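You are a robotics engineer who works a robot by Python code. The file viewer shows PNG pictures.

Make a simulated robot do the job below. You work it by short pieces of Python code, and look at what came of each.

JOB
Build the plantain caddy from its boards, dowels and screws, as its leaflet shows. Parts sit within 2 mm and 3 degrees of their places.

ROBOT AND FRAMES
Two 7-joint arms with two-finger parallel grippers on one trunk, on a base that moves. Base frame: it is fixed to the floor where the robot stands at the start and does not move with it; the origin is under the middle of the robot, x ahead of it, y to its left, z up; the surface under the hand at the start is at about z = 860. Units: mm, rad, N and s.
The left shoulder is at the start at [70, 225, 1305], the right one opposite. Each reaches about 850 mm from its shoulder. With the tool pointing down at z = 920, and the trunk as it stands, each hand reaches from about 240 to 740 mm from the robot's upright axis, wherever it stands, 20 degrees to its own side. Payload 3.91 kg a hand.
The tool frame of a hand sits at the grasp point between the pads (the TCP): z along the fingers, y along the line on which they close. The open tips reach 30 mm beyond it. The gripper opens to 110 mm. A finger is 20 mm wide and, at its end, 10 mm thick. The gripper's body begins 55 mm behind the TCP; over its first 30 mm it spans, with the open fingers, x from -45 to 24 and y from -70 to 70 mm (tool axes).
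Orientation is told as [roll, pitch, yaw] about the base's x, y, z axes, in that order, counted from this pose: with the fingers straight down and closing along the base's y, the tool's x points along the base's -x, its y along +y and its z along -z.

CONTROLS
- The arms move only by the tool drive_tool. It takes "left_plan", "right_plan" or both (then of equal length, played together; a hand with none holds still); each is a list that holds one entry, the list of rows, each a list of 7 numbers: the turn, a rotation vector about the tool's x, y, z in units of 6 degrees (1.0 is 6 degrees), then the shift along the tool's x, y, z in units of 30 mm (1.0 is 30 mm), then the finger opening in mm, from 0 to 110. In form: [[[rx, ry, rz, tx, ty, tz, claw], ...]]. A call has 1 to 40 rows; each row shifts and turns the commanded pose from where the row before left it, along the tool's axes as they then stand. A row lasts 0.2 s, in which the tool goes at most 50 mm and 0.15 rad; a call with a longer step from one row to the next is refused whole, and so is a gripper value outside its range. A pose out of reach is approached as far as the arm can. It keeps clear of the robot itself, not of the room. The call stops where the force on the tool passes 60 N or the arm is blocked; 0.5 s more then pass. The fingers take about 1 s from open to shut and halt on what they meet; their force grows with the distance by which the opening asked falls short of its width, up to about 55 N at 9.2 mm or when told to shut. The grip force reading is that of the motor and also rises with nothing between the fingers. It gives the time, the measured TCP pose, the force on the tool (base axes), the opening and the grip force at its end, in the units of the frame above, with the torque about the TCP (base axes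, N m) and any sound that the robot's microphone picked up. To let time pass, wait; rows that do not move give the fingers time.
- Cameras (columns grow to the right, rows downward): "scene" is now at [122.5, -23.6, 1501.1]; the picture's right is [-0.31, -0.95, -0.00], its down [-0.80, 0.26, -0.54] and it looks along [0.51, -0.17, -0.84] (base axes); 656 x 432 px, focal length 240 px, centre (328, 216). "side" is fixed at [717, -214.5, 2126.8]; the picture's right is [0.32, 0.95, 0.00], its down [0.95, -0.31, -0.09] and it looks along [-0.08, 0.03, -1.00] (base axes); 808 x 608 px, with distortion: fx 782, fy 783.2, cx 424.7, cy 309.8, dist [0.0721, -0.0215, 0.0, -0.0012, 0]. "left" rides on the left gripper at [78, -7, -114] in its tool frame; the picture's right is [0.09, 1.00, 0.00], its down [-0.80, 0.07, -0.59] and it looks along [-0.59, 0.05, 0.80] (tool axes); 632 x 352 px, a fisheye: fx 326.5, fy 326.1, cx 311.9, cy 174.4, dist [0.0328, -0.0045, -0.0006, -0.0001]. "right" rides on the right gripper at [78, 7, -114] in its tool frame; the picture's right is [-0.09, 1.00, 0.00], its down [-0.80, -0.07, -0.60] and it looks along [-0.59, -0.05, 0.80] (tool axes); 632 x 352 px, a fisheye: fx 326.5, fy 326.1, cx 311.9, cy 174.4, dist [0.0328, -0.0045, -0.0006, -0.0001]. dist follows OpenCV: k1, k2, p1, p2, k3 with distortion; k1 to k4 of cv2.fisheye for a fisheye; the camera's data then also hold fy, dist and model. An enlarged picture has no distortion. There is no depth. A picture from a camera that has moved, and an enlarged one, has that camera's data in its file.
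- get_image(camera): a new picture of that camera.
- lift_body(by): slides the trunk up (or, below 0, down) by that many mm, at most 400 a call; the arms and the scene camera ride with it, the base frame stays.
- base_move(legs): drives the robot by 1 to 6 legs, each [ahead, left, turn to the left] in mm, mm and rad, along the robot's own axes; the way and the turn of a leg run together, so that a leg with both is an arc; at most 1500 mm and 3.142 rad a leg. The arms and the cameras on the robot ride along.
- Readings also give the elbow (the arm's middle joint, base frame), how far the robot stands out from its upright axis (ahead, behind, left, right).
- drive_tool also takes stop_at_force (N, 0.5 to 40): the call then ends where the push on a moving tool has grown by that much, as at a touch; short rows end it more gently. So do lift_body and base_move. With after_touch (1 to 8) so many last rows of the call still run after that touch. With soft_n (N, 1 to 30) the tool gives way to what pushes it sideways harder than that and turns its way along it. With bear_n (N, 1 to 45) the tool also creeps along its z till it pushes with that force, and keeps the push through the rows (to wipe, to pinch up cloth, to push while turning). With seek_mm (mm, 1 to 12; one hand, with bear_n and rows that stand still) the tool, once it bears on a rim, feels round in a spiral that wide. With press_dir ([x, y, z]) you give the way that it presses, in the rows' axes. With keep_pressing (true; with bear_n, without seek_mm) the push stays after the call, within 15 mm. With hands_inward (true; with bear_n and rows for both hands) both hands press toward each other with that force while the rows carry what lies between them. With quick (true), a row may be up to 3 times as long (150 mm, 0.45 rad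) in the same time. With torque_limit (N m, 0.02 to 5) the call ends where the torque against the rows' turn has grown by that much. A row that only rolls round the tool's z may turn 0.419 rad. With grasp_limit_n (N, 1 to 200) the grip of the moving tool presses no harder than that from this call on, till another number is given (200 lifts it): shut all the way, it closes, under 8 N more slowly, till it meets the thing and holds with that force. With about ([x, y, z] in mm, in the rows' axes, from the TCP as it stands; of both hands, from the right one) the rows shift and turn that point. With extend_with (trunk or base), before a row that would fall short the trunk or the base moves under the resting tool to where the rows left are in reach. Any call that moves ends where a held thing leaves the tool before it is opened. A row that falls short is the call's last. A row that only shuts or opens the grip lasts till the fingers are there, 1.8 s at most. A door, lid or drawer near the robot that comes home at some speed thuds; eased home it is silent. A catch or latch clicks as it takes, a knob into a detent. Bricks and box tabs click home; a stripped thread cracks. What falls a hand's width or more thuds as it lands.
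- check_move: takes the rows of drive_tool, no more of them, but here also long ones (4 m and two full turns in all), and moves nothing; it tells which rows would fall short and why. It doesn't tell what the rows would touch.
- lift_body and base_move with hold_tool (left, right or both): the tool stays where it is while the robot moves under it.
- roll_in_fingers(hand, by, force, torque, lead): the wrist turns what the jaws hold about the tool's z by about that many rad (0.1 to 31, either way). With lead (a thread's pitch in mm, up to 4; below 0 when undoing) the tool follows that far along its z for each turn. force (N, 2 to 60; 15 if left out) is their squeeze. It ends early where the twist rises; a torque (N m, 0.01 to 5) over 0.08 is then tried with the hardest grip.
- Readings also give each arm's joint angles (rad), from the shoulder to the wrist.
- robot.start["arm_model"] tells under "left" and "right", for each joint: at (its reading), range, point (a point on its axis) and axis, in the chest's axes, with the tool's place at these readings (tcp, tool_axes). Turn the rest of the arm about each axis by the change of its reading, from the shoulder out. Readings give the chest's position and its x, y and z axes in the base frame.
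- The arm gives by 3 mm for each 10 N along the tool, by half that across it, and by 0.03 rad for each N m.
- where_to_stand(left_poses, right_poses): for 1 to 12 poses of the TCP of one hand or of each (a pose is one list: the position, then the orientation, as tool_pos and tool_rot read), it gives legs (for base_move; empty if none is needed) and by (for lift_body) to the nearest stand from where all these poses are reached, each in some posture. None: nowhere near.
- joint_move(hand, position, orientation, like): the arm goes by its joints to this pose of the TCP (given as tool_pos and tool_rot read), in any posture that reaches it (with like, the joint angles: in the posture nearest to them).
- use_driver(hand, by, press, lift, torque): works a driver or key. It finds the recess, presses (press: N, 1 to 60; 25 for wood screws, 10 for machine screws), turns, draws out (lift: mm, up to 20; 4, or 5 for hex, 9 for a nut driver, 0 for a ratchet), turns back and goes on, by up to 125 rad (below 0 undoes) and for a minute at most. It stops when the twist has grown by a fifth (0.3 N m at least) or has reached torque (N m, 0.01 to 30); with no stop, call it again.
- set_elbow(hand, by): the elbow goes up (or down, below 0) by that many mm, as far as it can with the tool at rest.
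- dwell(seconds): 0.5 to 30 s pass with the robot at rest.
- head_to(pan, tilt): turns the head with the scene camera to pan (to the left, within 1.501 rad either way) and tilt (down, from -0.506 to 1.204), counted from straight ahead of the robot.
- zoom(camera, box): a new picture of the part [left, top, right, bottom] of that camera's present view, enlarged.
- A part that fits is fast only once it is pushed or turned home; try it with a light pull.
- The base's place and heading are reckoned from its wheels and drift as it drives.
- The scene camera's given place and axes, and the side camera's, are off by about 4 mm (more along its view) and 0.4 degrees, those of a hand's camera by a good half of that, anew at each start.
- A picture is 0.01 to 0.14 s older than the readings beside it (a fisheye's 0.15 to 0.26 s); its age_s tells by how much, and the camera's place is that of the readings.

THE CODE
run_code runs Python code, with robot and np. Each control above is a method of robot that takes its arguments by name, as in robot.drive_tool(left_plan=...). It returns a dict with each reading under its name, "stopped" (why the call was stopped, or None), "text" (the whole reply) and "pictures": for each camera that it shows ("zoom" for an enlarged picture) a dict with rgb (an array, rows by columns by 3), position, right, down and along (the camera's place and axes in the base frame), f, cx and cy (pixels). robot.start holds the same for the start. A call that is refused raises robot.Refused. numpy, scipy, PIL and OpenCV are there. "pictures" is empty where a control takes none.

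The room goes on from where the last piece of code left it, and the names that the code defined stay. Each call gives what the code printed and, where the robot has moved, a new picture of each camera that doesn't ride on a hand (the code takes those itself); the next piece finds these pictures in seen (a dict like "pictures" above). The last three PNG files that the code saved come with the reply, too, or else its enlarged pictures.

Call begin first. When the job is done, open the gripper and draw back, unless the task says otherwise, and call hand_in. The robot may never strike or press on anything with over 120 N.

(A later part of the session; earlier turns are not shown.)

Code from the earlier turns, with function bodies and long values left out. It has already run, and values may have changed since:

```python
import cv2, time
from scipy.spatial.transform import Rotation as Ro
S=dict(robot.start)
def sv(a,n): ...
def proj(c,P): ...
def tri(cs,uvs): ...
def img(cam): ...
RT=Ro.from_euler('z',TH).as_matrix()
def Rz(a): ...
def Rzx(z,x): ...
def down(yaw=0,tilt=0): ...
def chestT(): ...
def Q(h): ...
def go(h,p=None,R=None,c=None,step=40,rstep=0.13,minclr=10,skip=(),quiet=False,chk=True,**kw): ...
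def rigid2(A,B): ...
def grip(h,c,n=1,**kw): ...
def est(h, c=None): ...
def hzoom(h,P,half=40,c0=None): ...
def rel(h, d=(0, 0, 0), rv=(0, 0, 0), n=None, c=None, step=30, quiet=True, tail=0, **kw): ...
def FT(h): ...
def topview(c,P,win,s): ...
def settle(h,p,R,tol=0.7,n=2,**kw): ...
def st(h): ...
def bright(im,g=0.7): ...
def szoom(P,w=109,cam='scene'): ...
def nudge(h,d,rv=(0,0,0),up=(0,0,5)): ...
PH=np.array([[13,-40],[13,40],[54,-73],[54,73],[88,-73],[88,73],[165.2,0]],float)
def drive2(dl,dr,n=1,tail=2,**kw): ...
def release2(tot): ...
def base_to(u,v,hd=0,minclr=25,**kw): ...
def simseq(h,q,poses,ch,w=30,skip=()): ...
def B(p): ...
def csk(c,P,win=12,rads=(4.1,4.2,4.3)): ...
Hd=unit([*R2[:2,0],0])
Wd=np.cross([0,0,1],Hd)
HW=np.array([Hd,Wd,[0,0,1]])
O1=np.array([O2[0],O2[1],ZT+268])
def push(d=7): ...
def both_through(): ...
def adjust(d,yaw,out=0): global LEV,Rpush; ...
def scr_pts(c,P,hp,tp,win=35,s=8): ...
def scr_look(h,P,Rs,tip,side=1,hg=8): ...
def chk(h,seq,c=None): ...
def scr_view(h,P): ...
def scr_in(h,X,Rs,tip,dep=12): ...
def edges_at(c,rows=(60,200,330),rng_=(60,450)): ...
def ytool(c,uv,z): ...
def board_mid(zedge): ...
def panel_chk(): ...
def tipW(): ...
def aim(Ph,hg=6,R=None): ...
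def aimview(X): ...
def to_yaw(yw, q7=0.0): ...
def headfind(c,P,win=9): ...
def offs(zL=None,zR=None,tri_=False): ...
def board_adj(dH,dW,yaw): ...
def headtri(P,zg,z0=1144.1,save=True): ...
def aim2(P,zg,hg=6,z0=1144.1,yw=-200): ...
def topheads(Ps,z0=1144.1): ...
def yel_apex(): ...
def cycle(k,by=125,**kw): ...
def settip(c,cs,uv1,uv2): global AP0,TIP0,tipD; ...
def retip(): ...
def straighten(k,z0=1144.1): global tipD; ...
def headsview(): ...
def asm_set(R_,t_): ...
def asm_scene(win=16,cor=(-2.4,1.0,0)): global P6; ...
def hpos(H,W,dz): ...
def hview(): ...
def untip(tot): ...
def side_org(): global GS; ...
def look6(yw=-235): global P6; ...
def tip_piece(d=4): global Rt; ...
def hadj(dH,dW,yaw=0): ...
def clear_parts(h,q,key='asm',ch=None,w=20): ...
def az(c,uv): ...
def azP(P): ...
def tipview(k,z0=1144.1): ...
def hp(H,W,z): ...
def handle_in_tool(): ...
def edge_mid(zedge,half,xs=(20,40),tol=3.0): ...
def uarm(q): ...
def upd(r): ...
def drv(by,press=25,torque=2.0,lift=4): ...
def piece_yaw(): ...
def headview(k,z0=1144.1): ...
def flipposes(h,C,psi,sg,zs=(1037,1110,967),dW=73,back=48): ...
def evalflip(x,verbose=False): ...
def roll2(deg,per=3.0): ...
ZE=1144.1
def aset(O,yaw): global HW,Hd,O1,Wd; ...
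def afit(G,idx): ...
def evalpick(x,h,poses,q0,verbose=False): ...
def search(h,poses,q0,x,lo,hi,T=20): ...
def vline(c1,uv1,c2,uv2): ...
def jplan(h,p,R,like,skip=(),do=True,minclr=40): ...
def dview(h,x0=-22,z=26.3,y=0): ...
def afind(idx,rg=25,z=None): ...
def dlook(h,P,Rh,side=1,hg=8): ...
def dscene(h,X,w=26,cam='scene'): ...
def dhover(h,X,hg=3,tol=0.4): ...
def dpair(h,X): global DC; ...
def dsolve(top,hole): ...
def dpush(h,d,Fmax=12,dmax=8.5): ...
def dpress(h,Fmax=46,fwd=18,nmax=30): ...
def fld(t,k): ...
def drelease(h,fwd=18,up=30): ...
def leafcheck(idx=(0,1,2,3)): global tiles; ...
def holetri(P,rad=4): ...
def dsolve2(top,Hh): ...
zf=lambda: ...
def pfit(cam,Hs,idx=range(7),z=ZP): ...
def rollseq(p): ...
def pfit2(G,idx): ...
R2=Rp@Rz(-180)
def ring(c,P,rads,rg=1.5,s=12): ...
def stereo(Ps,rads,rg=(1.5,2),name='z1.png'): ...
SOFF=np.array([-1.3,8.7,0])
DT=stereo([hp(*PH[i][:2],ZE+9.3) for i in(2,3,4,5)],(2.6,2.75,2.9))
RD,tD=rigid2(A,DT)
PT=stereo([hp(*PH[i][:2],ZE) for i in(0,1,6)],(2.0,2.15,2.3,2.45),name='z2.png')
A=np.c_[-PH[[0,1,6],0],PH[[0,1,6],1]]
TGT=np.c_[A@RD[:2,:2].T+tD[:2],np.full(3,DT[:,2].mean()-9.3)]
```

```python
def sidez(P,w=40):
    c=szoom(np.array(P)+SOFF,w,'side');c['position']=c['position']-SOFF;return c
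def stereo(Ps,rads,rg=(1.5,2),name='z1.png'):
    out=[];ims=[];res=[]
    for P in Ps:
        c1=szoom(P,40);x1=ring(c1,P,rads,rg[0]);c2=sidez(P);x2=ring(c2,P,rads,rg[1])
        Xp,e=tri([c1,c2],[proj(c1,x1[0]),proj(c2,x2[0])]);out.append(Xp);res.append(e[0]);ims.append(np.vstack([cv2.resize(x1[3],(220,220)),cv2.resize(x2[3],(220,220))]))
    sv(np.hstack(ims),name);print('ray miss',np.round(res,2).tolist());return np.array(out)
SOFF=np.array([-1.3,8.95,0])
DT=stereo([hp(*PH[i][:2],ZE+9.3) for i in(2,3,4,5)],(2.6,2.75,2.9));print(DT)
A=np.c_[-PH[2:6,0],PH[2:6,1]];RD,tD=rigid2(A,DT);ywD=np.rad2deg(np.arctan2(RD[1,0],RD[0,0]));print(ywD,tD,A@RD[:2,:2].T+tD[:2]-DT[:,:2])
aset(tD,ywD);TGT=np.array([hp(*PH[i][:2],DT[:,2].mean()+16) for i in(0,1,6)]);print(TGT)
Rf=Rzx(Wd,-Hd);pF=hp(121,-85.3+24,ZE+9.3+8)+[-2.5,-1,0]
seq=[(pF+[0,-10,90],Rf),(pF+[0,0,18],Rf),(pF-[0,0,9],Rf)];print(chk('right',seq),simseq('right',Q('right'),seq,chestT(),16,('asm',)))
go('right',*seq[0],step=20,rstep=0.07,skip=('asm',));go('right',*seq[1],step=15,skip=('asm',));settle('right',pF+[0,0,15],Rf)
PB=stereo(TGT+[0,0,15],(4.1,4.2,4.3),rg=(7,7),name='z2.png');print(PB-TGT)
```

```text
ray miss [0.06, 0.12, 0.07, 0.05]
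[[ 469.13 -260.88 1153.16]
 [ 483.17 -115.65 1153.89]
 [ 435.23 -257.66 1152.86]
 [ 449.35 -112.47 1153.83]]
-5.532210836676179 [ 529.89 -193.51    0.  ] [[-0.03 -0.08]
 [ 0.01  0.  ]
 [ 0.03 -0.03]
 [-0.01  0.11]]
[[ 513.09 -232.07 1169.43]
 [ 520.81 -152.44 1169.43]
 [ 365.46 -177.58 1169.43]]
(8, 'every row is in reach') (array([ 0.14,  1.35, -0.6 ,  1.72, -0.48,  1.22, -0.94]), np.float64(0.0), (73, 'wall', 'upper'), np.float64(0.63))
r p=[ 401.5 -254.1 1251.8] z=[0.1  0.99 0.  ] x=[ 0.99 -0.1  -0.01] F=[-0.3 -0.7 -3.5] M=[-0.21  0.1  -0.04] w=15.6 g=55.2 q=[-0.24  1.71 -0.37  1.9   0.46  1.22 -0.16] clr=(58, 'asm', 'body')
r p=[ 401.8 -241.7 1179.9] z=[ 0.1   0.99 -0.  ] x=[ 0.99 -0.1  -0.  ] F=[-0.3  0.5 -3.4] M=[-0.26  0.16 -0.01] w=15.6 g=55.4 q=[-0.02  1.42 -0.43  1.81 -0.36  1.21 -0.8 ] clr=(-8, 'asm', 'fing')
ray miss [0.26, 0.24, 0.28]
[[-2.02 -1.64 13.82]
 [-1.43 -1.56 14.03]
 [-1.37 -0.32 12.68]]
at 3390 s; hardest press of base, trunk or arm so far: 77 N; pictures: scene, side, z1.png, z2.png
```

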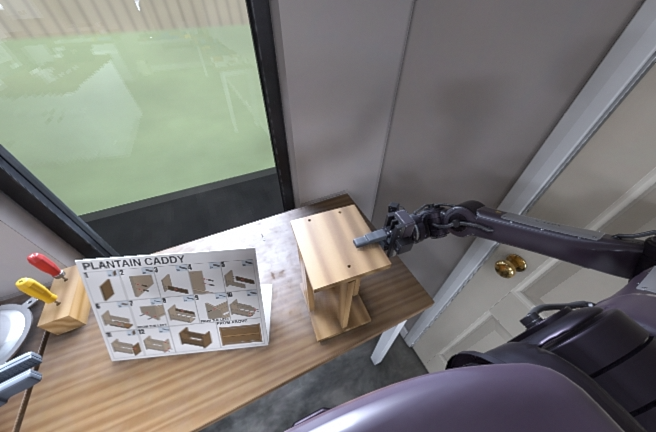

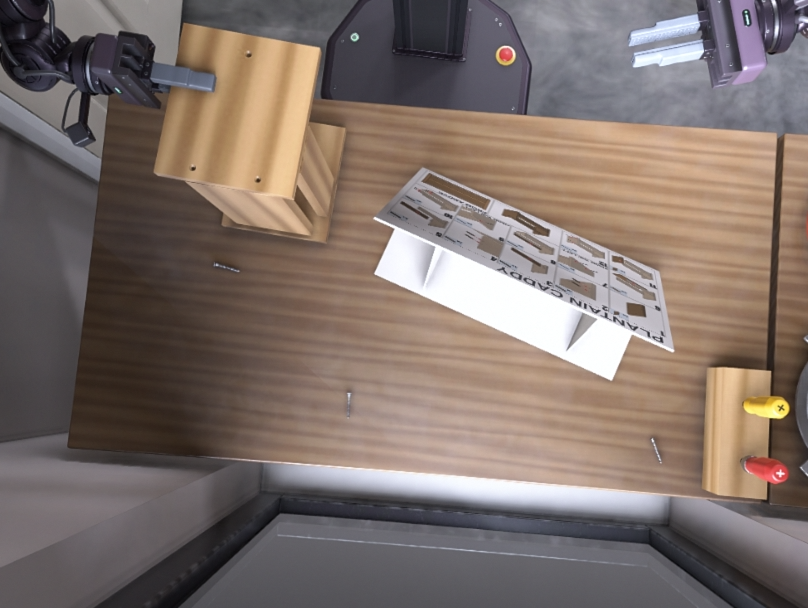

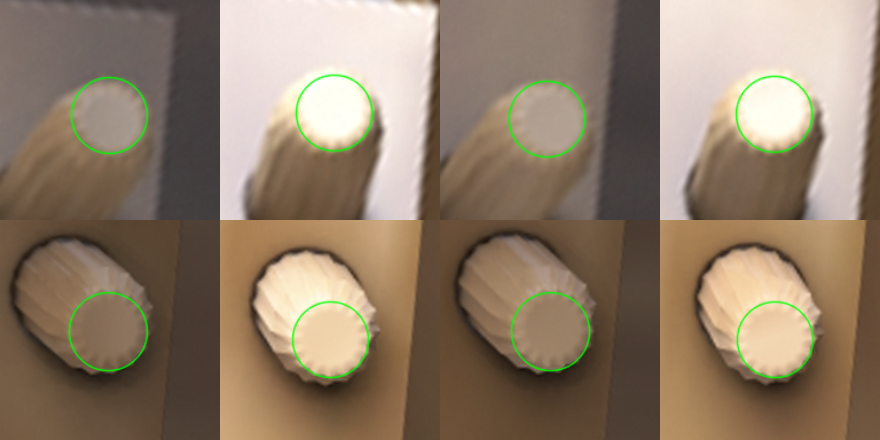

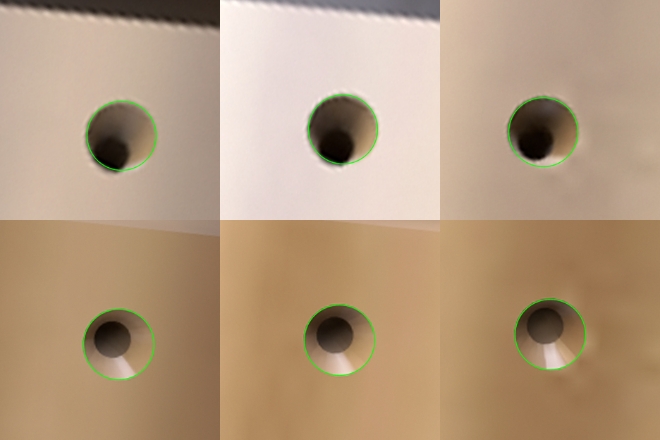

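```python
TGT=np.array([hp(*PH[i][:2],DT[:,2].mean()+16+0.0058*PH[i][1]-0.003*(PH[i][0]-71)) for i in(0,1,6)])
def kabsch(A,Bq):
    a=A-A.mean(0);b=Bq-Bq.mean(0);U,_,Vt=np.linalg.svd(a.T@b);D=np.diag([1,1,np.sign(np.linalg.det(Vt.T@U.T))]);R=Vt.T@D@U.T;return R,Bq.mean(0)-R@A.mean(0)
def pmeas(hg,rg=3):
    PB=stereo(TGT+[0,0,hg],(4.1,4.2,4.3),rg=(rg,rg),name='z2.png');R,t=kabsch(TGT,PB)
    D4=np.array([hp(*PH[i][:2],DT[:,2].mean()) for i in(2,3,4,5)]);E=D4@R.T+t-D4
    print('hole errors at the dowels (H,W,z)',np.round(E@HW.T,2).tolist(),'rot',np.round(np.rad2deg(Ro.from_matrix(R).as_rotvec()),2));return PB,E
def pcorr(PB,hg,g=0.85):
    R,t=kabsch(PB,TGT+[0,0,hg]);p=est('right')[0];d=R@p+t-p;rv=np.rad2deg(Ro.from_matrix(R).as_rotvec())*g;d[:2]*=g;return d,rv
d,rv=pcorr(PB,4,1.0);print(d,rv);nudge('right',d,rv,up=(0,0,4));rel('right',tail=2)
PB,E=pmeas(4)
for i in range(2):
    if np.abs(E[:,:2]).max()<0.35: break
    d,rv=pcorr(PB,3.5);nudge('right',d,rv,up=(0,0,4));rel('right',tail=2);PB,E=pmeas(3.5)
sv(cv2.resize(img('right')['rgb'],None,fx=2,fy=2),'z1.png')
```

```text
[ 2.04  0.66 -9.39] [0.21 0.28 0.48]
ray miss [0.26, 0.25, 0.26]
hole errors at the dowels (H,W,z) [[0.1, 0.36, 3.8], [0.1, 0.36, 3.89], [0.1, 0.36, 3.94], [0.1, 0.36, 4.03]] rot [0.06 0.24 0.  ]
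ray miss [0.25, 0.21, 0.29]
hole errors at the dowels (H,W,z) [[0.72, -0.23, 3.18], [0.71, -0.23, 3.27], [0.72, -0.23, 3.11], [0.71, -0.23, 3.2]] rot [ 0.02 -0.13 -0.  ]
ray miss [0.28, 0.28, 0.28]
hole errors at the dowels (H,W,z) [[-0.43, -0.38, 4.79], [-0.37, -0.38, 4.58], [-0.43, -0.4, 4.66], [-0.37, -0.4, 4.45]] rot [-0.1  -0.21  0.02]
at 3396 s; hardest press of base, trunk or arm so far: 77 N; pictures: scene, side, z2.png, z1.png
```

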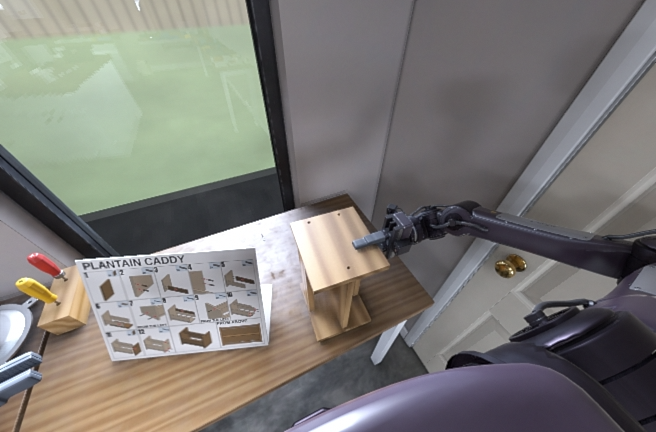

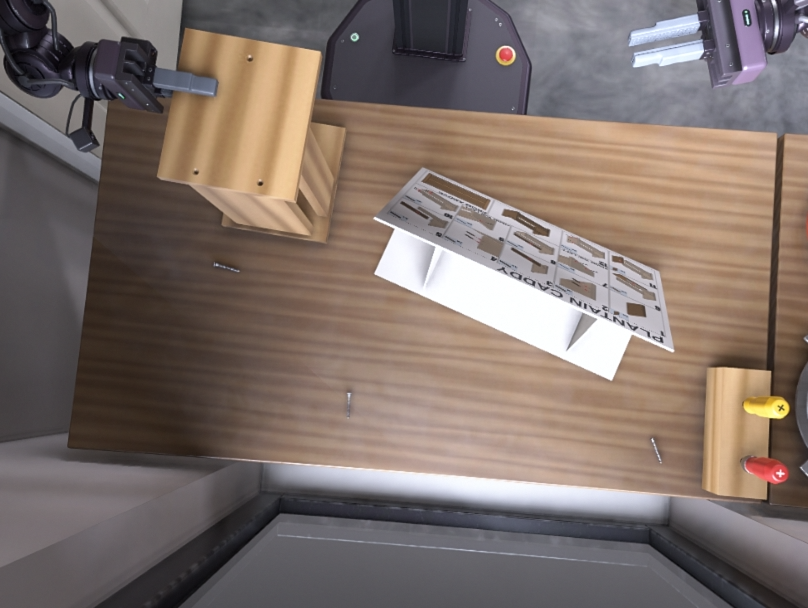

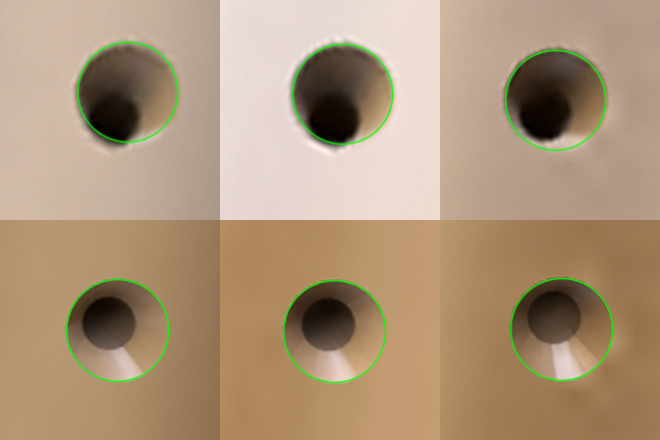

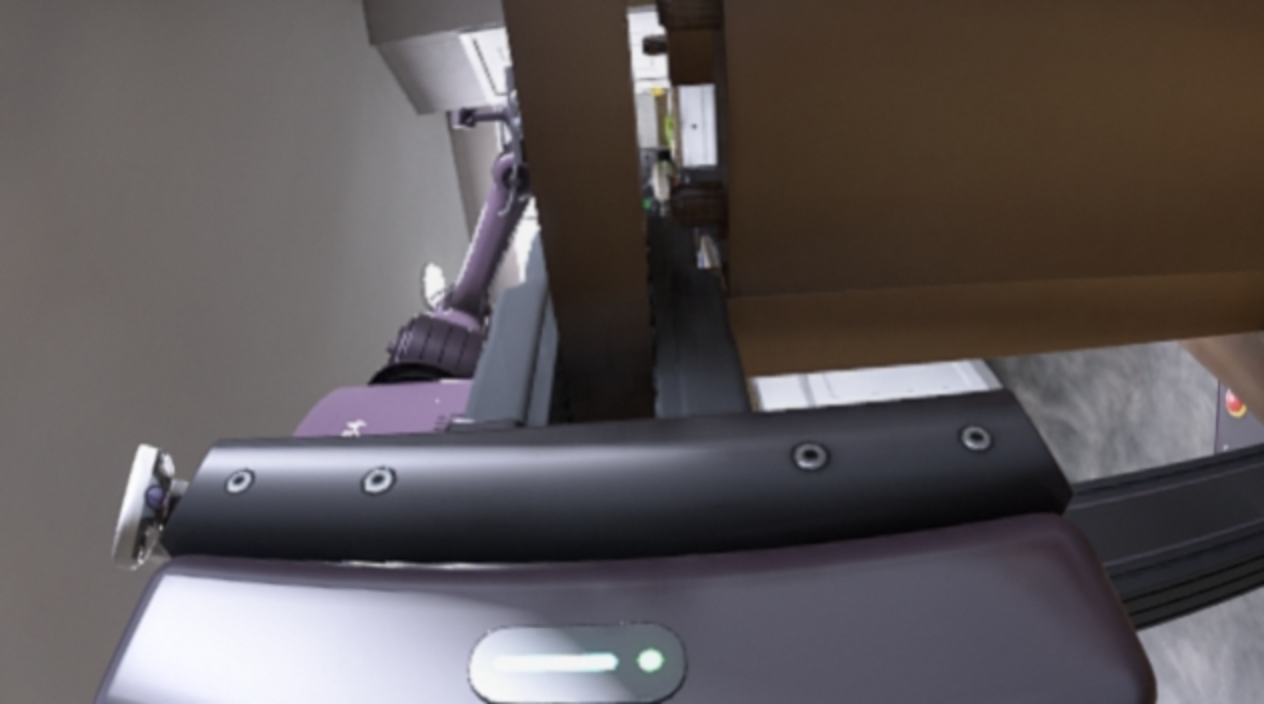

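```python
hg=4.5
rel('right',0.3*Hd+0.3*Wd+[0,0,-2.5],n=2,tail=3);hg-=2.5
for i in range(8):
    PB,E=pmeas(hg);hg=E[:,2].mean();F=FT('right');print('F',F,'M',np.array(S['right_moment'])@RT)
    if F[2]>2.5 or hg<-3.5: break
    e=E[:,:2].mean(0)*(hg>0.8)
    rel('right',[-0.5*e[0],-0.5*e[1],-1.3],n=1,tail=3);hg-=1.0
c=hzoom('right',hp(88,-73,ZE+5),60);sv(bright(c['rgb']),'z1.png')
```

```text
ray miss [0.25, 0.25, 0.29]
hole errors at the dowels (H,W,z) [[0.25, 0.49, 1.75], [0.3, 0.49, 1.71], [0.25, 0.48, 1.65], [0.3, 0.48, 1.6]] rot [-0.04 -0.17  0.02]
F [ 0.06 -0.12 -3.58] M [-0.22  0.11  0.03]
ray miss [0.23, 0.24, 0.26]
hole errors at the dowels (H,W,z) [[0.08, -0.25, 0.65], [0.14, -0.25, 0.6], [0.08, -0.26, 0.54], [0.14, -0.26, 0.49]] rot [-0.04 -0.19  0.03]
F [-0.45  0.06 -3.73] M [-0.22  0.12 -0.03]
ray miss [0.28, 0.22, 0.31]
hole errors at the dowels (H,W,z) [[0.49, 0.45, -1.2], [0.5, 0.45, -0.96], [0.49, 0.45, -1.3], [0.5, 0.45, -1.07]] rot [ 0.07 -0.18  0.  ]
F [ 0.35  0.32 -3.66] M [-0.21  0.1  -0.01]
ray miss [0.28, 0.24, 0.3]
hole errors at the dowels (H,W,z) [[0.24, 0.02, -2.37], [0.05, 0.02, -2.01], [0.24, 0.07, -2.46], [0.05, 0.07, -2.09]] rot [ 0.13 -0.16 -0.08]
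F [-0.27 -0.11 -3.22] M [-0.18  0.14 -0.02]
ray miss [0.28, 0.24, 0.28]
hole errors at the dowels (H,W,z) [[0.02, 0.26, -2.73], [0.28, 0.25, -2.24], [0.02, 0.2, -2.95], [0.28, 0.2, -2.46]] rot [ 0.16 -0.38  0.1 ]
F [ 0.93 -1.67 -0.17] M [ 0.3   0.04 -0.18]
ray miss [0.23, 0.23, 0.29]
hole errors at the dowels (H,W,z) [[-0.01, 0.3, -3.1], [0.24, 0.3, -2.05], [-0.01, 0.24, -3.34], [0.24, 0.24, -2.29]] rot [ 0.37 -0.45  0.1 ]
F [-0.43 -1.77  2.56] M [-0.03 -0.03  0.01]
at 3401 s; hardest press of base, trunk or arm so far: 77 N; pictures: scene, side, z2.png, z1.png
```

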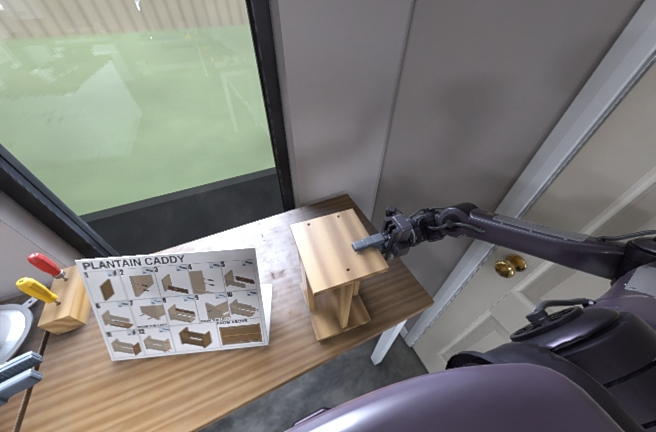

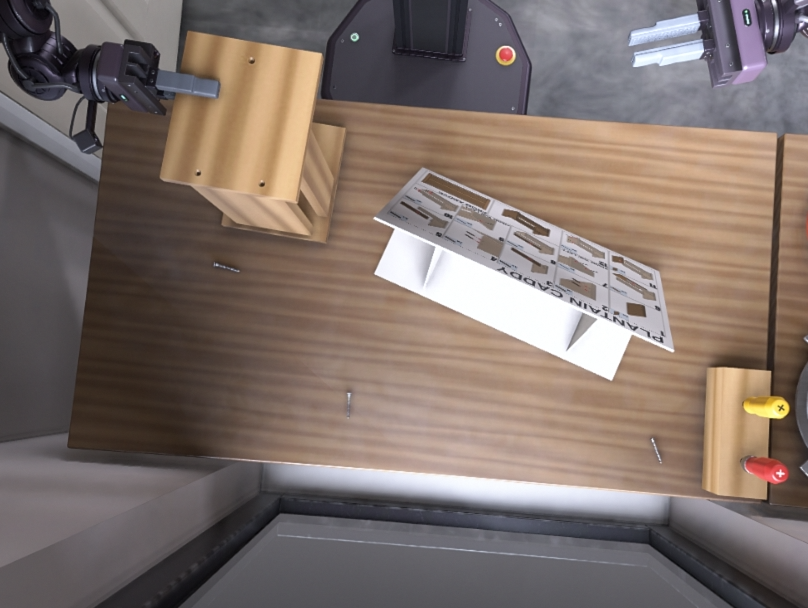

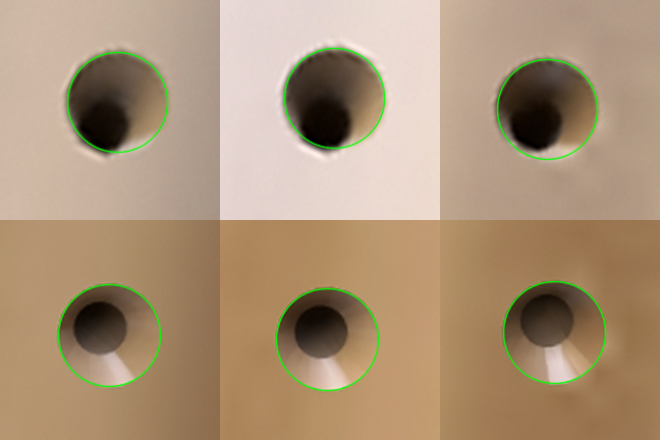

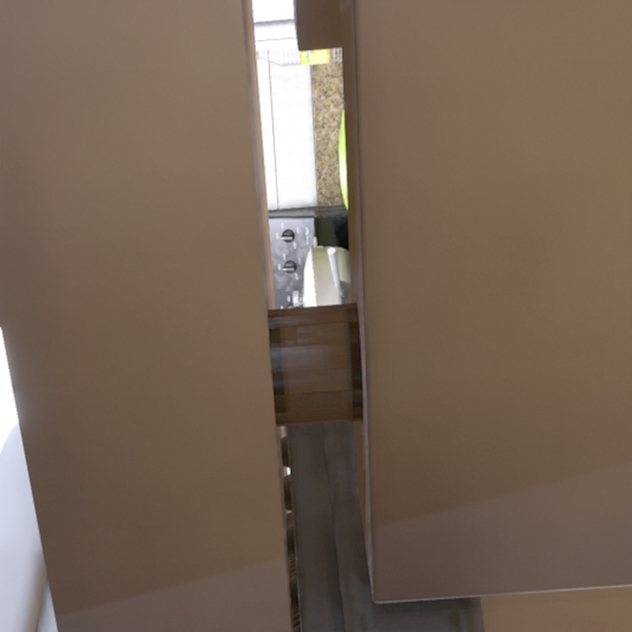

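```python
ZTOP=ZE+24;aset(O1,ywD)
Pp=hp(68,40,ZE+23)
for yw,tl in((-200,0),(-225,0),(-225,-12),(-240,-15)):
    R=down(yw,tl);seq=[(np.array([430,0,1300.]),down(-235,-50)),(Pp+[0,0,50]-R@[0,0,30],R),(Pp-R@[0,0,30],R)]
    print(yw,tl,chk('left',seq),simseq('left',Q('left'),seq,chestT(),0,('asm',)))
sv(img('left')['rgb'],'a.png')
```

```text
-200 0 (19, 'left hand would fall short: row 5, 6, 7, 8, 9, 10, 11, 12, 13, 14, 15, 16, 17 (row 5: joint 2, 4 at its end (1 is at the shoulder); short by 39.0 mm and 0.087 rad; another posture of the arm reaches the last pose; with extend_with the robot looks for a place f') (array([ 2.02, -0.32, -1.99,  1.16, -1.22,  0.62, -0.37]), np.float64(0.049), (154, 'leaf', 'fing'), np.float64(0.08))
-225 0 (17, 'left hand would fall short: row 5, 6, 7, 8, 9, 10 (row 5: joint 2, 4 at its end (1 is at the shoulder); short by 39.0 mm and 0.087 rad; another posture of the arm reaches the last pose; with extend_with the robot looks for a place from which the rows are in re') (array([ 2.02, -0.32, -1.99,  1.15, -1.23,  0.61, -0.81]), np.float64(0.049), (155, 'leaf', 'fing'), np.float64(0.08))
-225 -12 (16, 'left hand would fall short: row 5, 6, 7, 8, 9, 10 (row 5: joint 2, 4 at its end (1 is at the shoulder); short by 39.0 mm and 0.087 rad; another posture of the arm reaches the last pose; with extend_with the robot looks for a place from which the rows are in re') (array([ 1.93, -0.11, -1.81,  1.44, -1.2 ,  0.24, -0.71]), np.float64(0.049), (154, 'leaf', 'fing'), np.float64(0.14))
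-240 -15 (15, 'left hand would fall short: row 5, 6, 7, 8 (row 5: joint 2, 4 at its end (1 is at the shoulder); short by 39.0 mm and 0.087 rad; another posture of the arm reaches the last pose; with extend_with the robot looks for a place from which the rows are in reach)') (array([ 1.87, -0.02, -1.75,  1.49, -1.18,  0.18, -1.  ]), np.float64(0.049), (151, 'leaf', 'body'), np.float64(0.16))
at 3401 s; hardest press of base, trunk or arm so far: 77 N; pictures: scene, side, a.png
```

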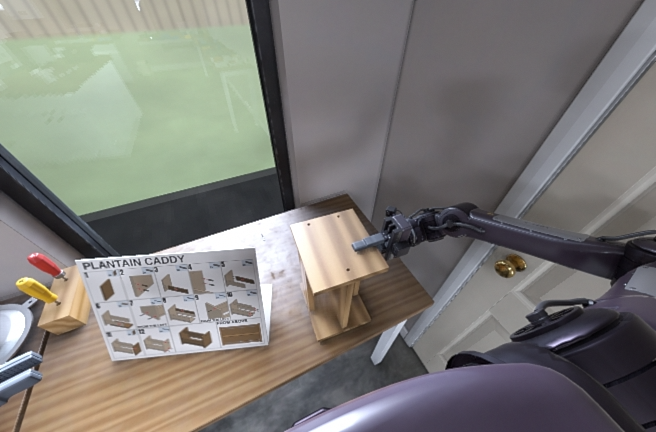

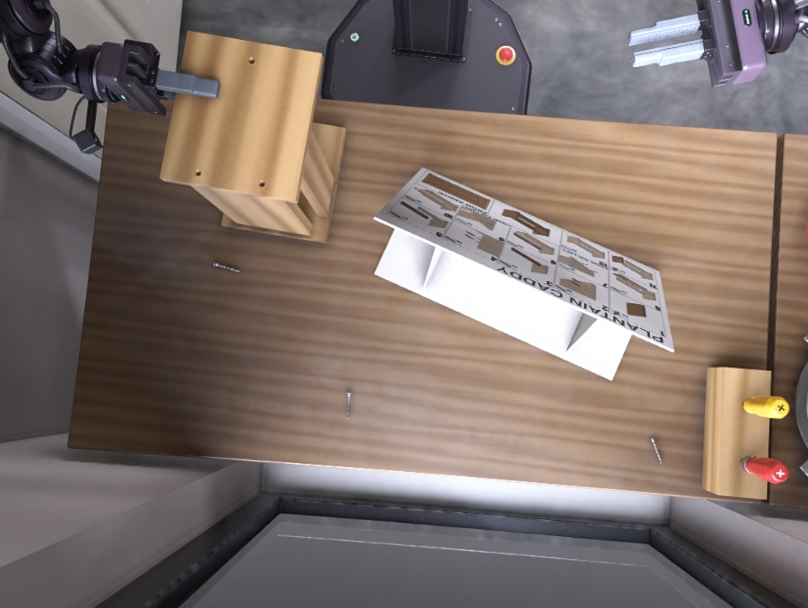

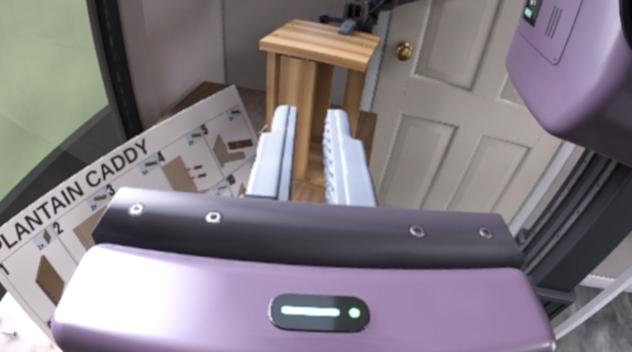

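```python
print(st('left'))
for yw,tl in((-225,-10),(-240,-15),(-220,-20)):
    R=down(yw,tl);seq=[(np.array([490,110,1280.]),down(-255,-80)),(np.array([500,-80,1270.]),down(-245,-55)),(Pp+[0,0,40]-R@[0,0,30],R),(Pp-R@[0,0,30],R)]
    print(yw,tl,chk('left',seq),simseq('left',Q('left'),seq,chestT(),0,('asm',)))
sv(img('left')['rgb'],'a.png')
```

```text
l p=[ 356.9  302.  1270.6] z=[ 0.22 -0.97 -0.09] x=[ 0.02 -0.09  1.  ] F=[-0.4 -0.2 -0.4] M=[ 0.01 -0.01  0.01] w=14.0 g=0.1 q=[ 1.09  2.08 -1.61  2.17  0.1   1.19 -1.99] clr=(278, 'leaf', 'fing')
-225 -10 (19, 'every row is in reach') (array([ 1.94, -0.14, -1.82,  1.39, -1.21,  0.29, -0.73]), np.float64(0.0), (130, 'leaf', 'fing'), np.float64(0.14))
-240 -15 (18, 'every row is in reach') (array([ 1.86, -0.02, -1.74,  1.49, -1.19,  0.17, -1.  ]), np.float64(0.0), (130, 'leaf', 'fing'), np.float64(0.16))
-220 -20 (18, 'every row is in reach') (array([ 1.87, -0.02, -1.74,  1.58, -1.2 ,  0.01, -0.58]), np.float64(0.0), (130, 'leaf', 'fing'), np.float64(0.15))
at 3401 s; hardest press of base, trunk or arm so far: 77 N; pictures: scene, side, a.png
```

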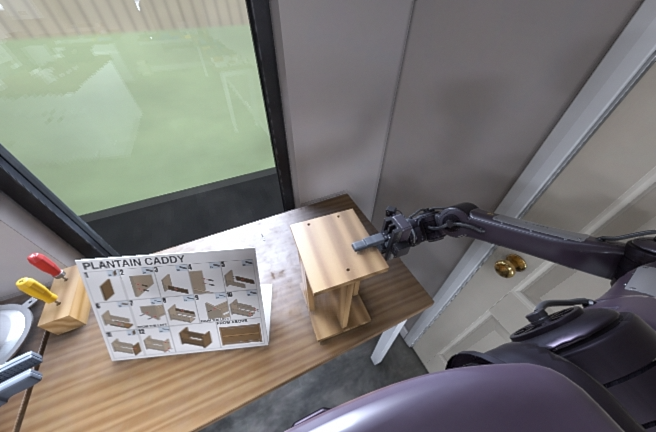

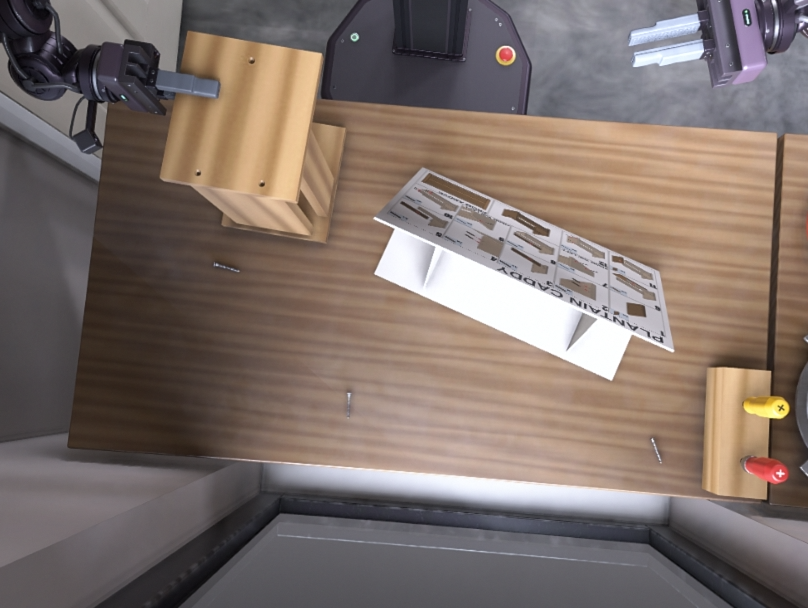

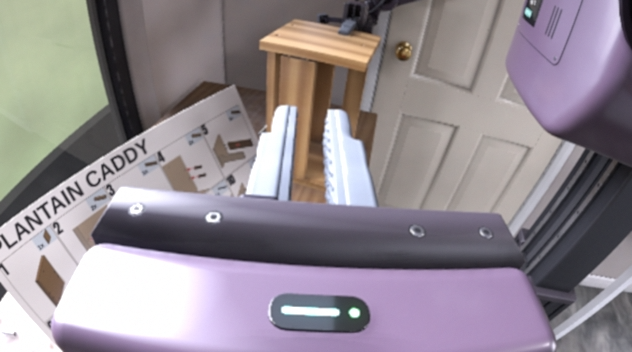

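```python
RL=down(-240,-15);eL=np.array([-10,0,30.]);Pp=hp(70,45,ZE+23)
go('left',[490,110,1280.],down(-255,-80),step=22,rstep=0.08,c=0);go('left',[500,-80,1275.],down(-245,-55),step=22,rstep=0.08)
go('left',Pp+[0,0,25]-RL@eL,RL,step=20,rstep=0.08,skip=('asm',));settle('left',Pp+[0,0,12]-RL@eL,RL);print(st('right'))
r=rel('left',[0,0,-20],n=20,stop_at_force=2.5);assert r['stopped']
for i in range(12):
    F=FT('left');rel('left',np.r_[np.clip(F[:2]/10,-.4,.4),-1.6],n=1,tail=3);F=FT('left');pe,Re=est('left');print(round((pe+Re@eL)[2]-ZE-16,1),F,FT('right'))
    if F[2]>22 or np.hypot(*F[:2])>7: break
c=hzoom('right',hp(88,-73,ZE+5),60);sv(bright(c['rgb']),'z1.png')
```

```text
l p=[ 488.7  110.1 1280.4] z=[ 0.25 -0.95 -0.17] x=[ 0.04 -0.16  0.98] F=[-0.   0.9  0.6] M=[-0.03 -0.01  0.02] w=0.0 g=42.1 q=[ 1.15  1.41 -1.36  2.13 -0.15  0.5  -1.86] clr=(151, 'leaf', 'fing')
l p=[ 502.2  -80.5 1274.2] z=[ 0.35 -0.74 -0.58] x=[ 0.25 -0.52  0.82] F=[-0.5 -0.4  0. ] M=[-0.    0.03  0.  ] w=0.0 g=41.8 q=[ 1.49  0.66 -1.37  2.01 -0.79 -0.22 -1.41] clr=(85, 'asm', 'fing')
l p=[ 465.1 -143.2 1223.6] z=[ 0.13 -0.23 -0.96] x=[ 0.48 -0.84  0.26] F=[ 0.7 -0.   0.3] M=[ 0.   -0.01 -0.01] w=0.0 g=42.6 q=[ 1.89 -0.01 -1.67  1.49 -1.26  0.19 -1.01] clr=(29, 'asm', 'fing')
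r p=[ 403.7 -243.6 1159.4] z=[0.09 1.   0.01] x=[ 1.   -0.09  0.01] F=[ 0.6 -0.4  4.5] M=[ 0.05 -0.07  0.01] w=15.6 g=55.1 q=[ 0.1   1.37 -0.55  1.76 -0.46  1.22 -0.92] clr=(-43, 'asm', 'fing')
6.0 [0.25 0.15 3.04] [-0.58  1.22 -1.8 ]
6.2 [ 0.13 -0.17  5.54] [ 0.3   0.85 -2.  ]
5.9 [-0.51 -0.03  9.68] [ 1.33  0.53 -2.38]
6.2 [-0.87  0.5  12.04] [ 1.99  0.88 -2.99]
5.9 [-1.39  1.04 13.93] [ 2.62  1.25 -3.97]
5.0 [-1.53  1.16 16.1 ] [ 3.22  0.72 -4.76]
4.2 [-1.48  1.65 19.95] [ 4.54  0.71 -5.42]
4.0 [-1.99  1.75 22.88] [ 4.81  0.7  -6.28]
at 3421 s; hardest press of base, trunk or arm so far: 77 N; pictures: scene, side, z1.png
```

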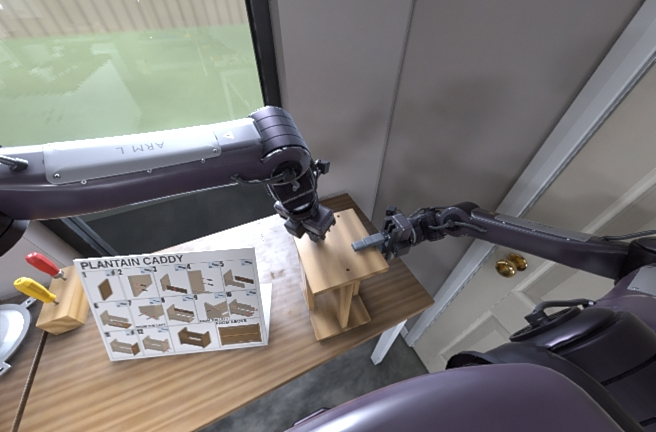

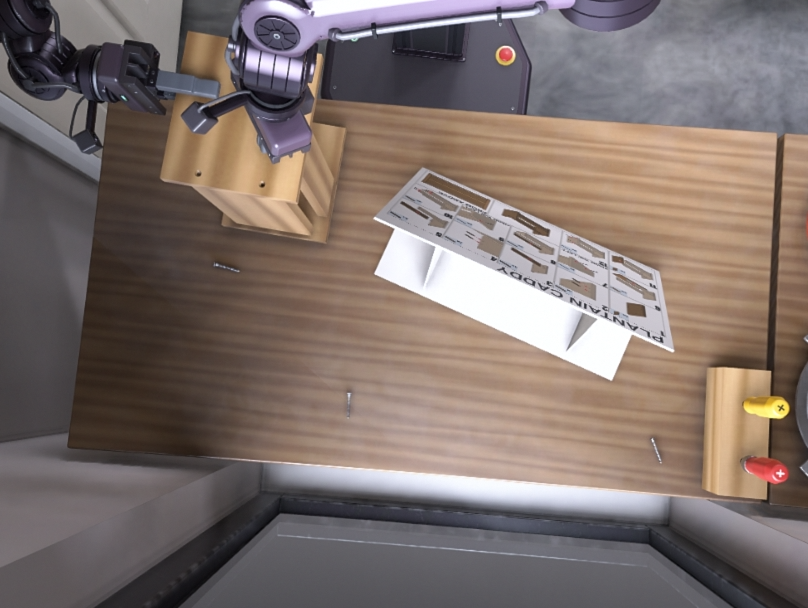

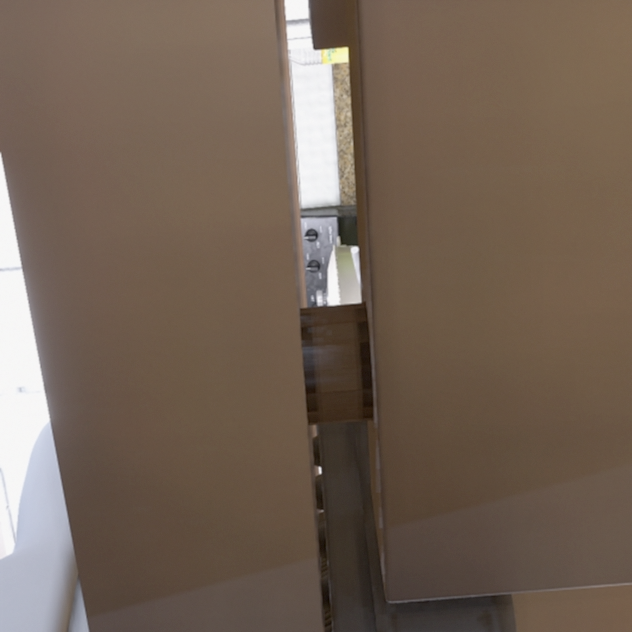

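```python
F=FT('right');rel('right',np.r_[F[:2]/7,-1.3],n=1,tail=3);print(FT('right'))
grip('right',34);grip('right',34)
rel('right',-75*Wd,step=15,tail=1);print(st('right'))
rel('left',[0,0,8],n=4,tail=1);rel('left',[0,0,40],n=3,tail=1)
PB,E=pmeas(-5)
e2=np.array([10,0,30.]);RL2=Rz(ywD)@down(-90,18);RR2=Rz(ywD)@down(90,18)
pL=hp(71,58,ZE+21)-RL2@e2;pR=hp(71,-58,ZE+21)-RR2@e2
sL=[(pL+[0,10,50],down(-170,0)),(pL+[0,0,25],RL2),(pL,RL2)]
sR=[(np.array([430,-340,1240.]),Rzx([0.1,1,-0.5],[1,0,0])),(pR+[0,-30,50],Rzx([0.1,0.6,-1],[1,-1,0])),(pR+[0,0,25],RR2),(pR,RR2)]
for h,s in(('left',sL),('right',sR)): print(h,chk(h,s),simseq(h,Q(h),s,chestT(),0,('asm',)))
```

```text
[ 0.3  -0.62 -1.17]
r p=[ 397.4 -316.3 1157.2] z=[0.09 1.   0.  ] x=[ 1.   -0.09  0.01] F=[-0.1 -0.   1.2] M=[ 0.01  0.   -0.03] w=33.6 g=0.1 q=[ 0.31  1.44 -0.78  1.57 -0.57  1.43 -1.05] clr=(17, 'asm', 'fing')
ray miss [0.21, 0.36, 1.52]
hole errors at the dowels (H,W,z) [[-0.65, -0.15, -4.57], [0.49, -0.16, -5.19], [-0.65, -0.42, -4.61], [0.49, -0.42, -5.23]] rot [-0.25 -0.04  0.44]
left (22, 'every row is in reach') (array([ 1.89,  0.07, -1.8 ,  1.5 , -1.06,  0.37,  1.5 ]), np.float64(0.0), (144, 'leaf', 'cam'), np.float64(0.2))
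right (20, 'every row is in reach') (array([ 1.98,  1.11, -1.89,  1.91, -1.31,  0.39,  0.89]), np.float64(0.0), (71, 'wall', 'upper'), np.float64(0.03))
at 3428 s; hardest press of base, trunk or arm so far: 77 N; pictures: scene, side, z2.png
```

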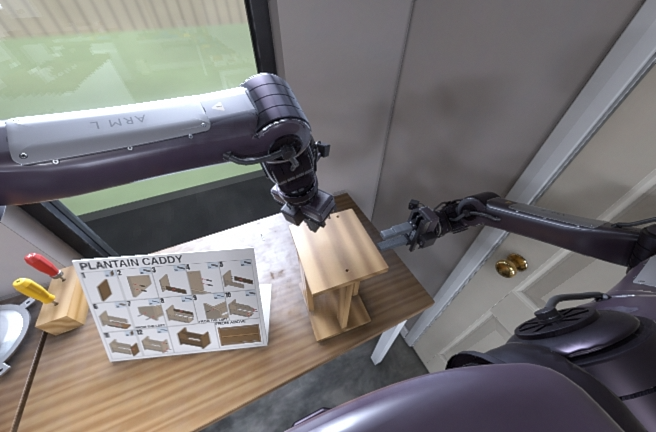

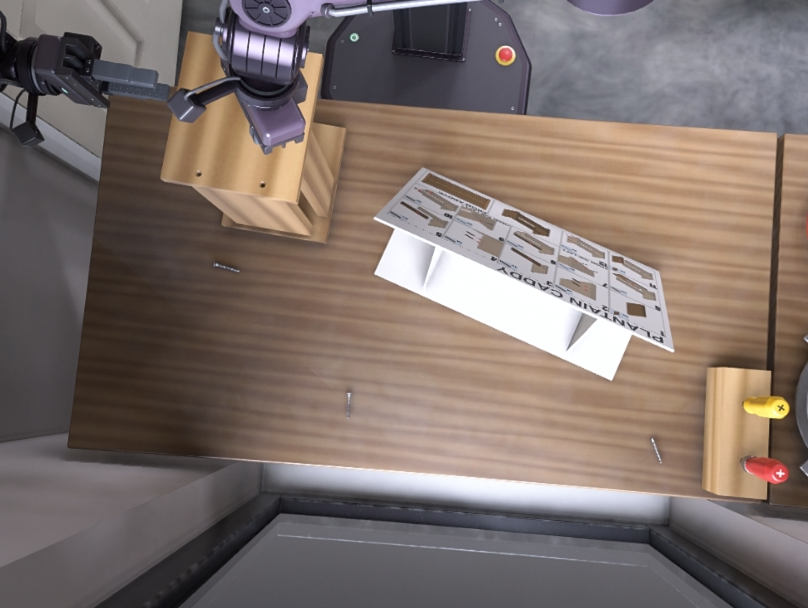

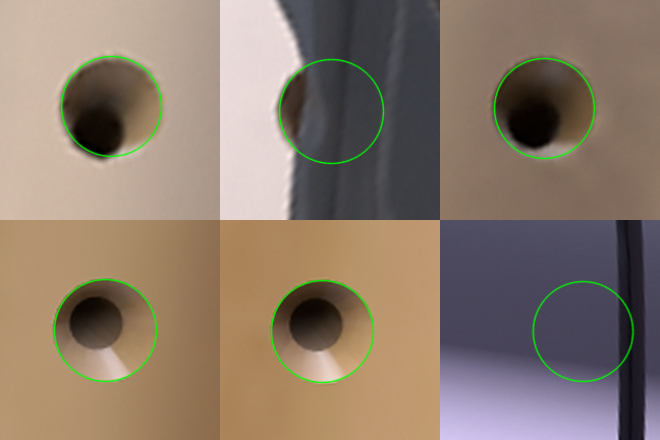

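```python
upd(robot.lift_body(by=35))
for p,R in sL[:2]: go('left',p,R,skip=('asm',))
go('right',sR[0][0],sR[0][1],c=0,skip=('asm',))
for p,R in sR[1:3]: go('right',p,R,skip=('asm',))
settle('left',pL+[0,0,12],RL2);settle('right',pR+[0,0,12],RR2);print(st('left'));print(st('right'))
sv(szoom(hp(71,0,1200),200)['rgb'],'a.png')
```

```text
l p=[ 464.1 -119.  1247.6] z=[ 0.  0. -1.] x=[0.98 0.17 0.  ] F=[-0.   0.1 -0.6] M=[ 0.01 -0.05  0.01] w=0.0 g=42.3 q=[ 2.07 -0.18 -1.92  1.33 -1.25  0.57  0.17] clr=(53, 'asm', 'fing')
l p=[ 465.2 -129.9 1222.4] z=[-0.03 -0.31 -0.95] x=[ 0.09  0.94 -0.32] F=[ 0.5 -0.4 -0.8] M=[ 0.02 -0.01  0.03] w=0.0 g=42.2 q=[ 1.76  0.1  -1.67  1.5  -1.18  0.25  1.42] clr=(27, 'asm', 'fing')
r p=[ 428.9 -338.1 1241.2] z=[ 0.09  0.89 -0.45] x=[ 1.   -0.08  0.04] F=[-0.5 -0.6 -0.5] M=[-0.02 -0.01 -0.03] w=0.0 g=42.9 q=[ 0.95  1.47 -1.    1.6  -1.24  1.02 -1.3 ] clr=(64, 'asm', 'fing')
r p=[ 454.3 -274.  1246.7] z=[ 0.09  0.52 -0.85] x=[ 0.77 -0.58 -0.27] F=[-0.3  1.  -0.2] M=[0.01 0.   0.01] w=0.0 g=42.1 q=[ 1.29  1.29 -1.06  1.86 -1.46  0.41 -0.29] clr=(43, 'asm', 'fing')
r p=[ 452.2 -247.2 1221.2] z=[ 0.03  0.31 -0.95] x=[-0.1  -0.95 -0.31] F=[ 0.1 -0.7  0.3] M=[-0.02  0.   -0.02] w=0.0 g=42.2 q=[ 1.75  1.15 -1.64  1.93 -1.4   0.3   0.87] clr=(26, 'asm', 'fing')
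l p=[ 464.8 -129.5 1208.8] z=[-0.04 -0.31 -0.95] x=[ 0.1   0.95 -0.31] F=[ 0.6 -0.3  0.2] M=[-0.01  0.02  0.01] w=0.0 g=42.2 q=[ 1.74  0.09 -1.7   1.49 -1.15  0.23  1.42] clr=(14, 'asm', 'fing')
r p=[ 454.8 -244.9 1209.2] z=[ 0.02  0.3  -0.95] x=[-0.09 -0.95 -0.3 ] F=[-0.3  0.1 -0.2] M=[0.01 0.01 0.04] w=0.0 g=41.7 q=[ 1.74  1.14 -1.69  1.91 -1.35  0.29  0.85] clr=(15, 'asm', 'fing')
at 3442 s; hardest press of base, trunk or arm so far: 77 N; pictures: scene, side, a.png
```

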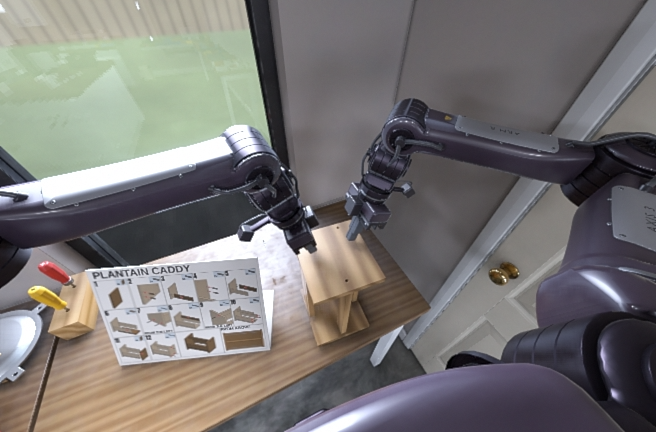

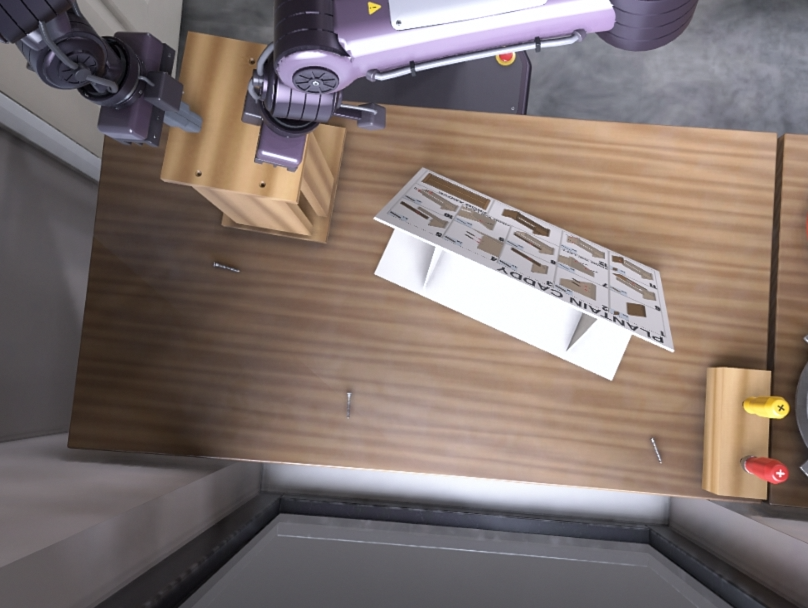

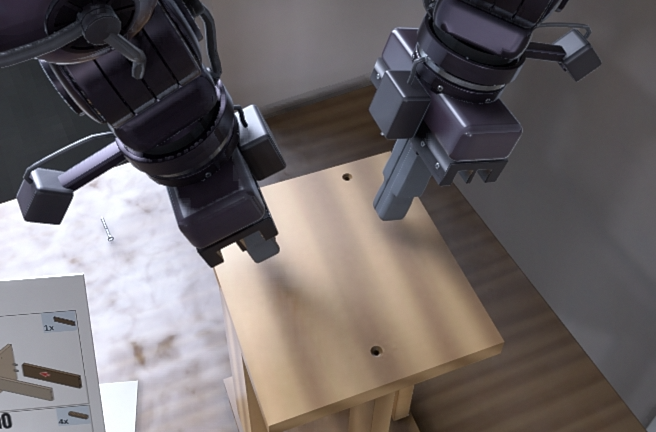

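```python
for h in('left','right'):
    r=rel(h,[0,0,-20],n=20,stop_at_force=2.5);assert r['stopped']
drive2([0,0,-.5],[0,0,-.5]);tot={h:np.zeros(3) for h in('left','right')};Fmax=45
for i in range(26):
    d={}
    for h in('left','right'):
        F=FT(h);d[h]=np.r_[np.clip(F[:2]/9,-.6,.6),-np.clip((Fmax+1.5-F[2])/3.5,0,2.0)];tot[h]+=d[h]
    r=drive2(d['left'],d['right'],tail=3)
    zs=[(lambda p,R:(p+R@e2)[2]-ZE-16)(*est(h)) for h in('left','right')];print(S['clock'],np.round(zs,1),FT('left'),FT('right'))
    if r['stopped'] or max(np.hypot(*FT(h)[:2]) for h in tot)>9: break
    if min(FT('left')[2],FT('right')[2])>Fmax-1: break
sv(szoom(hp(120,0,1144),90)['rgb'],'z1.png')
if not r['stopped']: release2(tot)
print(st('left'));print(st('right'))
```

```text
3450.4 [5.2 6.1] [-0.24 -0.4   3.42] [-0.43  0.99  4.06]
3451.3 [4.3 5.4] [0.18 0.47 7.6 ] [-0.45 -1.65  8.42]
3452.2 [4.2 5.2] [-0.28  0.24 11.01] [-1.82 -0.13 11.55]
3453.1 [4.2 4.8] [ 0.93  0.56 14.85] [-0.87 -0.76 15.26]
3454.0 [3.2 4.9] [ 1.08  1.03 17.94] [-0.97 -1.07 17.71]
3454.9 [3.3 4.2] [-0.39  2.09 21.3 ] [-0.76 -1.47 20.1 ]
3455.8 [3.4 2.6] [ 1.48  1.76 23.22] [-1.64 -1.68 23.92]
3456.7 [2.3 2.4] [-0.03  2.3  25.92] [-1.62 -2.6  26.43]
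3457.6 [1.9 2. ] [ 1.26  0.24 28.75] [-1.25 -0.98 28.61]
3458.5 [0.8 1.3] [ 0.87  0.6  31.38] [-0.29 -2.27 32.46]
3459.4 [0.7 1.2] [-0.23  0.49 35.3 ] [ 0.53 -0.85 34.55]
3460.3 [0.6 1. ] [ 1.96  0.03 38.28] [-0.56 -0.85 39.13]
3461.2 [0.6 1.1] [ 1.07  0.48 42.34] [ 0.59 -2.13 42.61]
3462.1 [0.5 1. ] [ 0.95  1.07 43.14] [ 0.83 -2.68 43.79]
3463.0 [0.5 1. ] [ 1.22  1.1  44.82] [ 0.42 -2.85 45.51]
l p=[ 465.  -130.2 1211.9] z=[-0.03 -0.31 -0.95] x=[ 0.1   0.95 -0.31] F=[ 0.1  0.  -0.3] M=[0. 0. 0.] w=0.0 g=41.9 q=[ 1.74  0.09 -1.7   1.49 -1.16  0.23  1.41] clr=(16, 'asm', 'fing')
r p=[ 455.7 -244.6 1213.6] z=[ 0.02  0.3  -0.95] x=[-0.09 -0.95 -0.3 ] F=[-0.1  0.2 -0.1] M=[0.01 0.01 0.01] w=0.0 g=42.7 q=[ 1.79  1.13 -1.74  1.92 -1.33  0.3   0.86] clr=(18, 'asm', 'fing')
at 3468 s; hardest press of base, trunk or arm so far: 77 N; pictures: scene, side, z1.png
```

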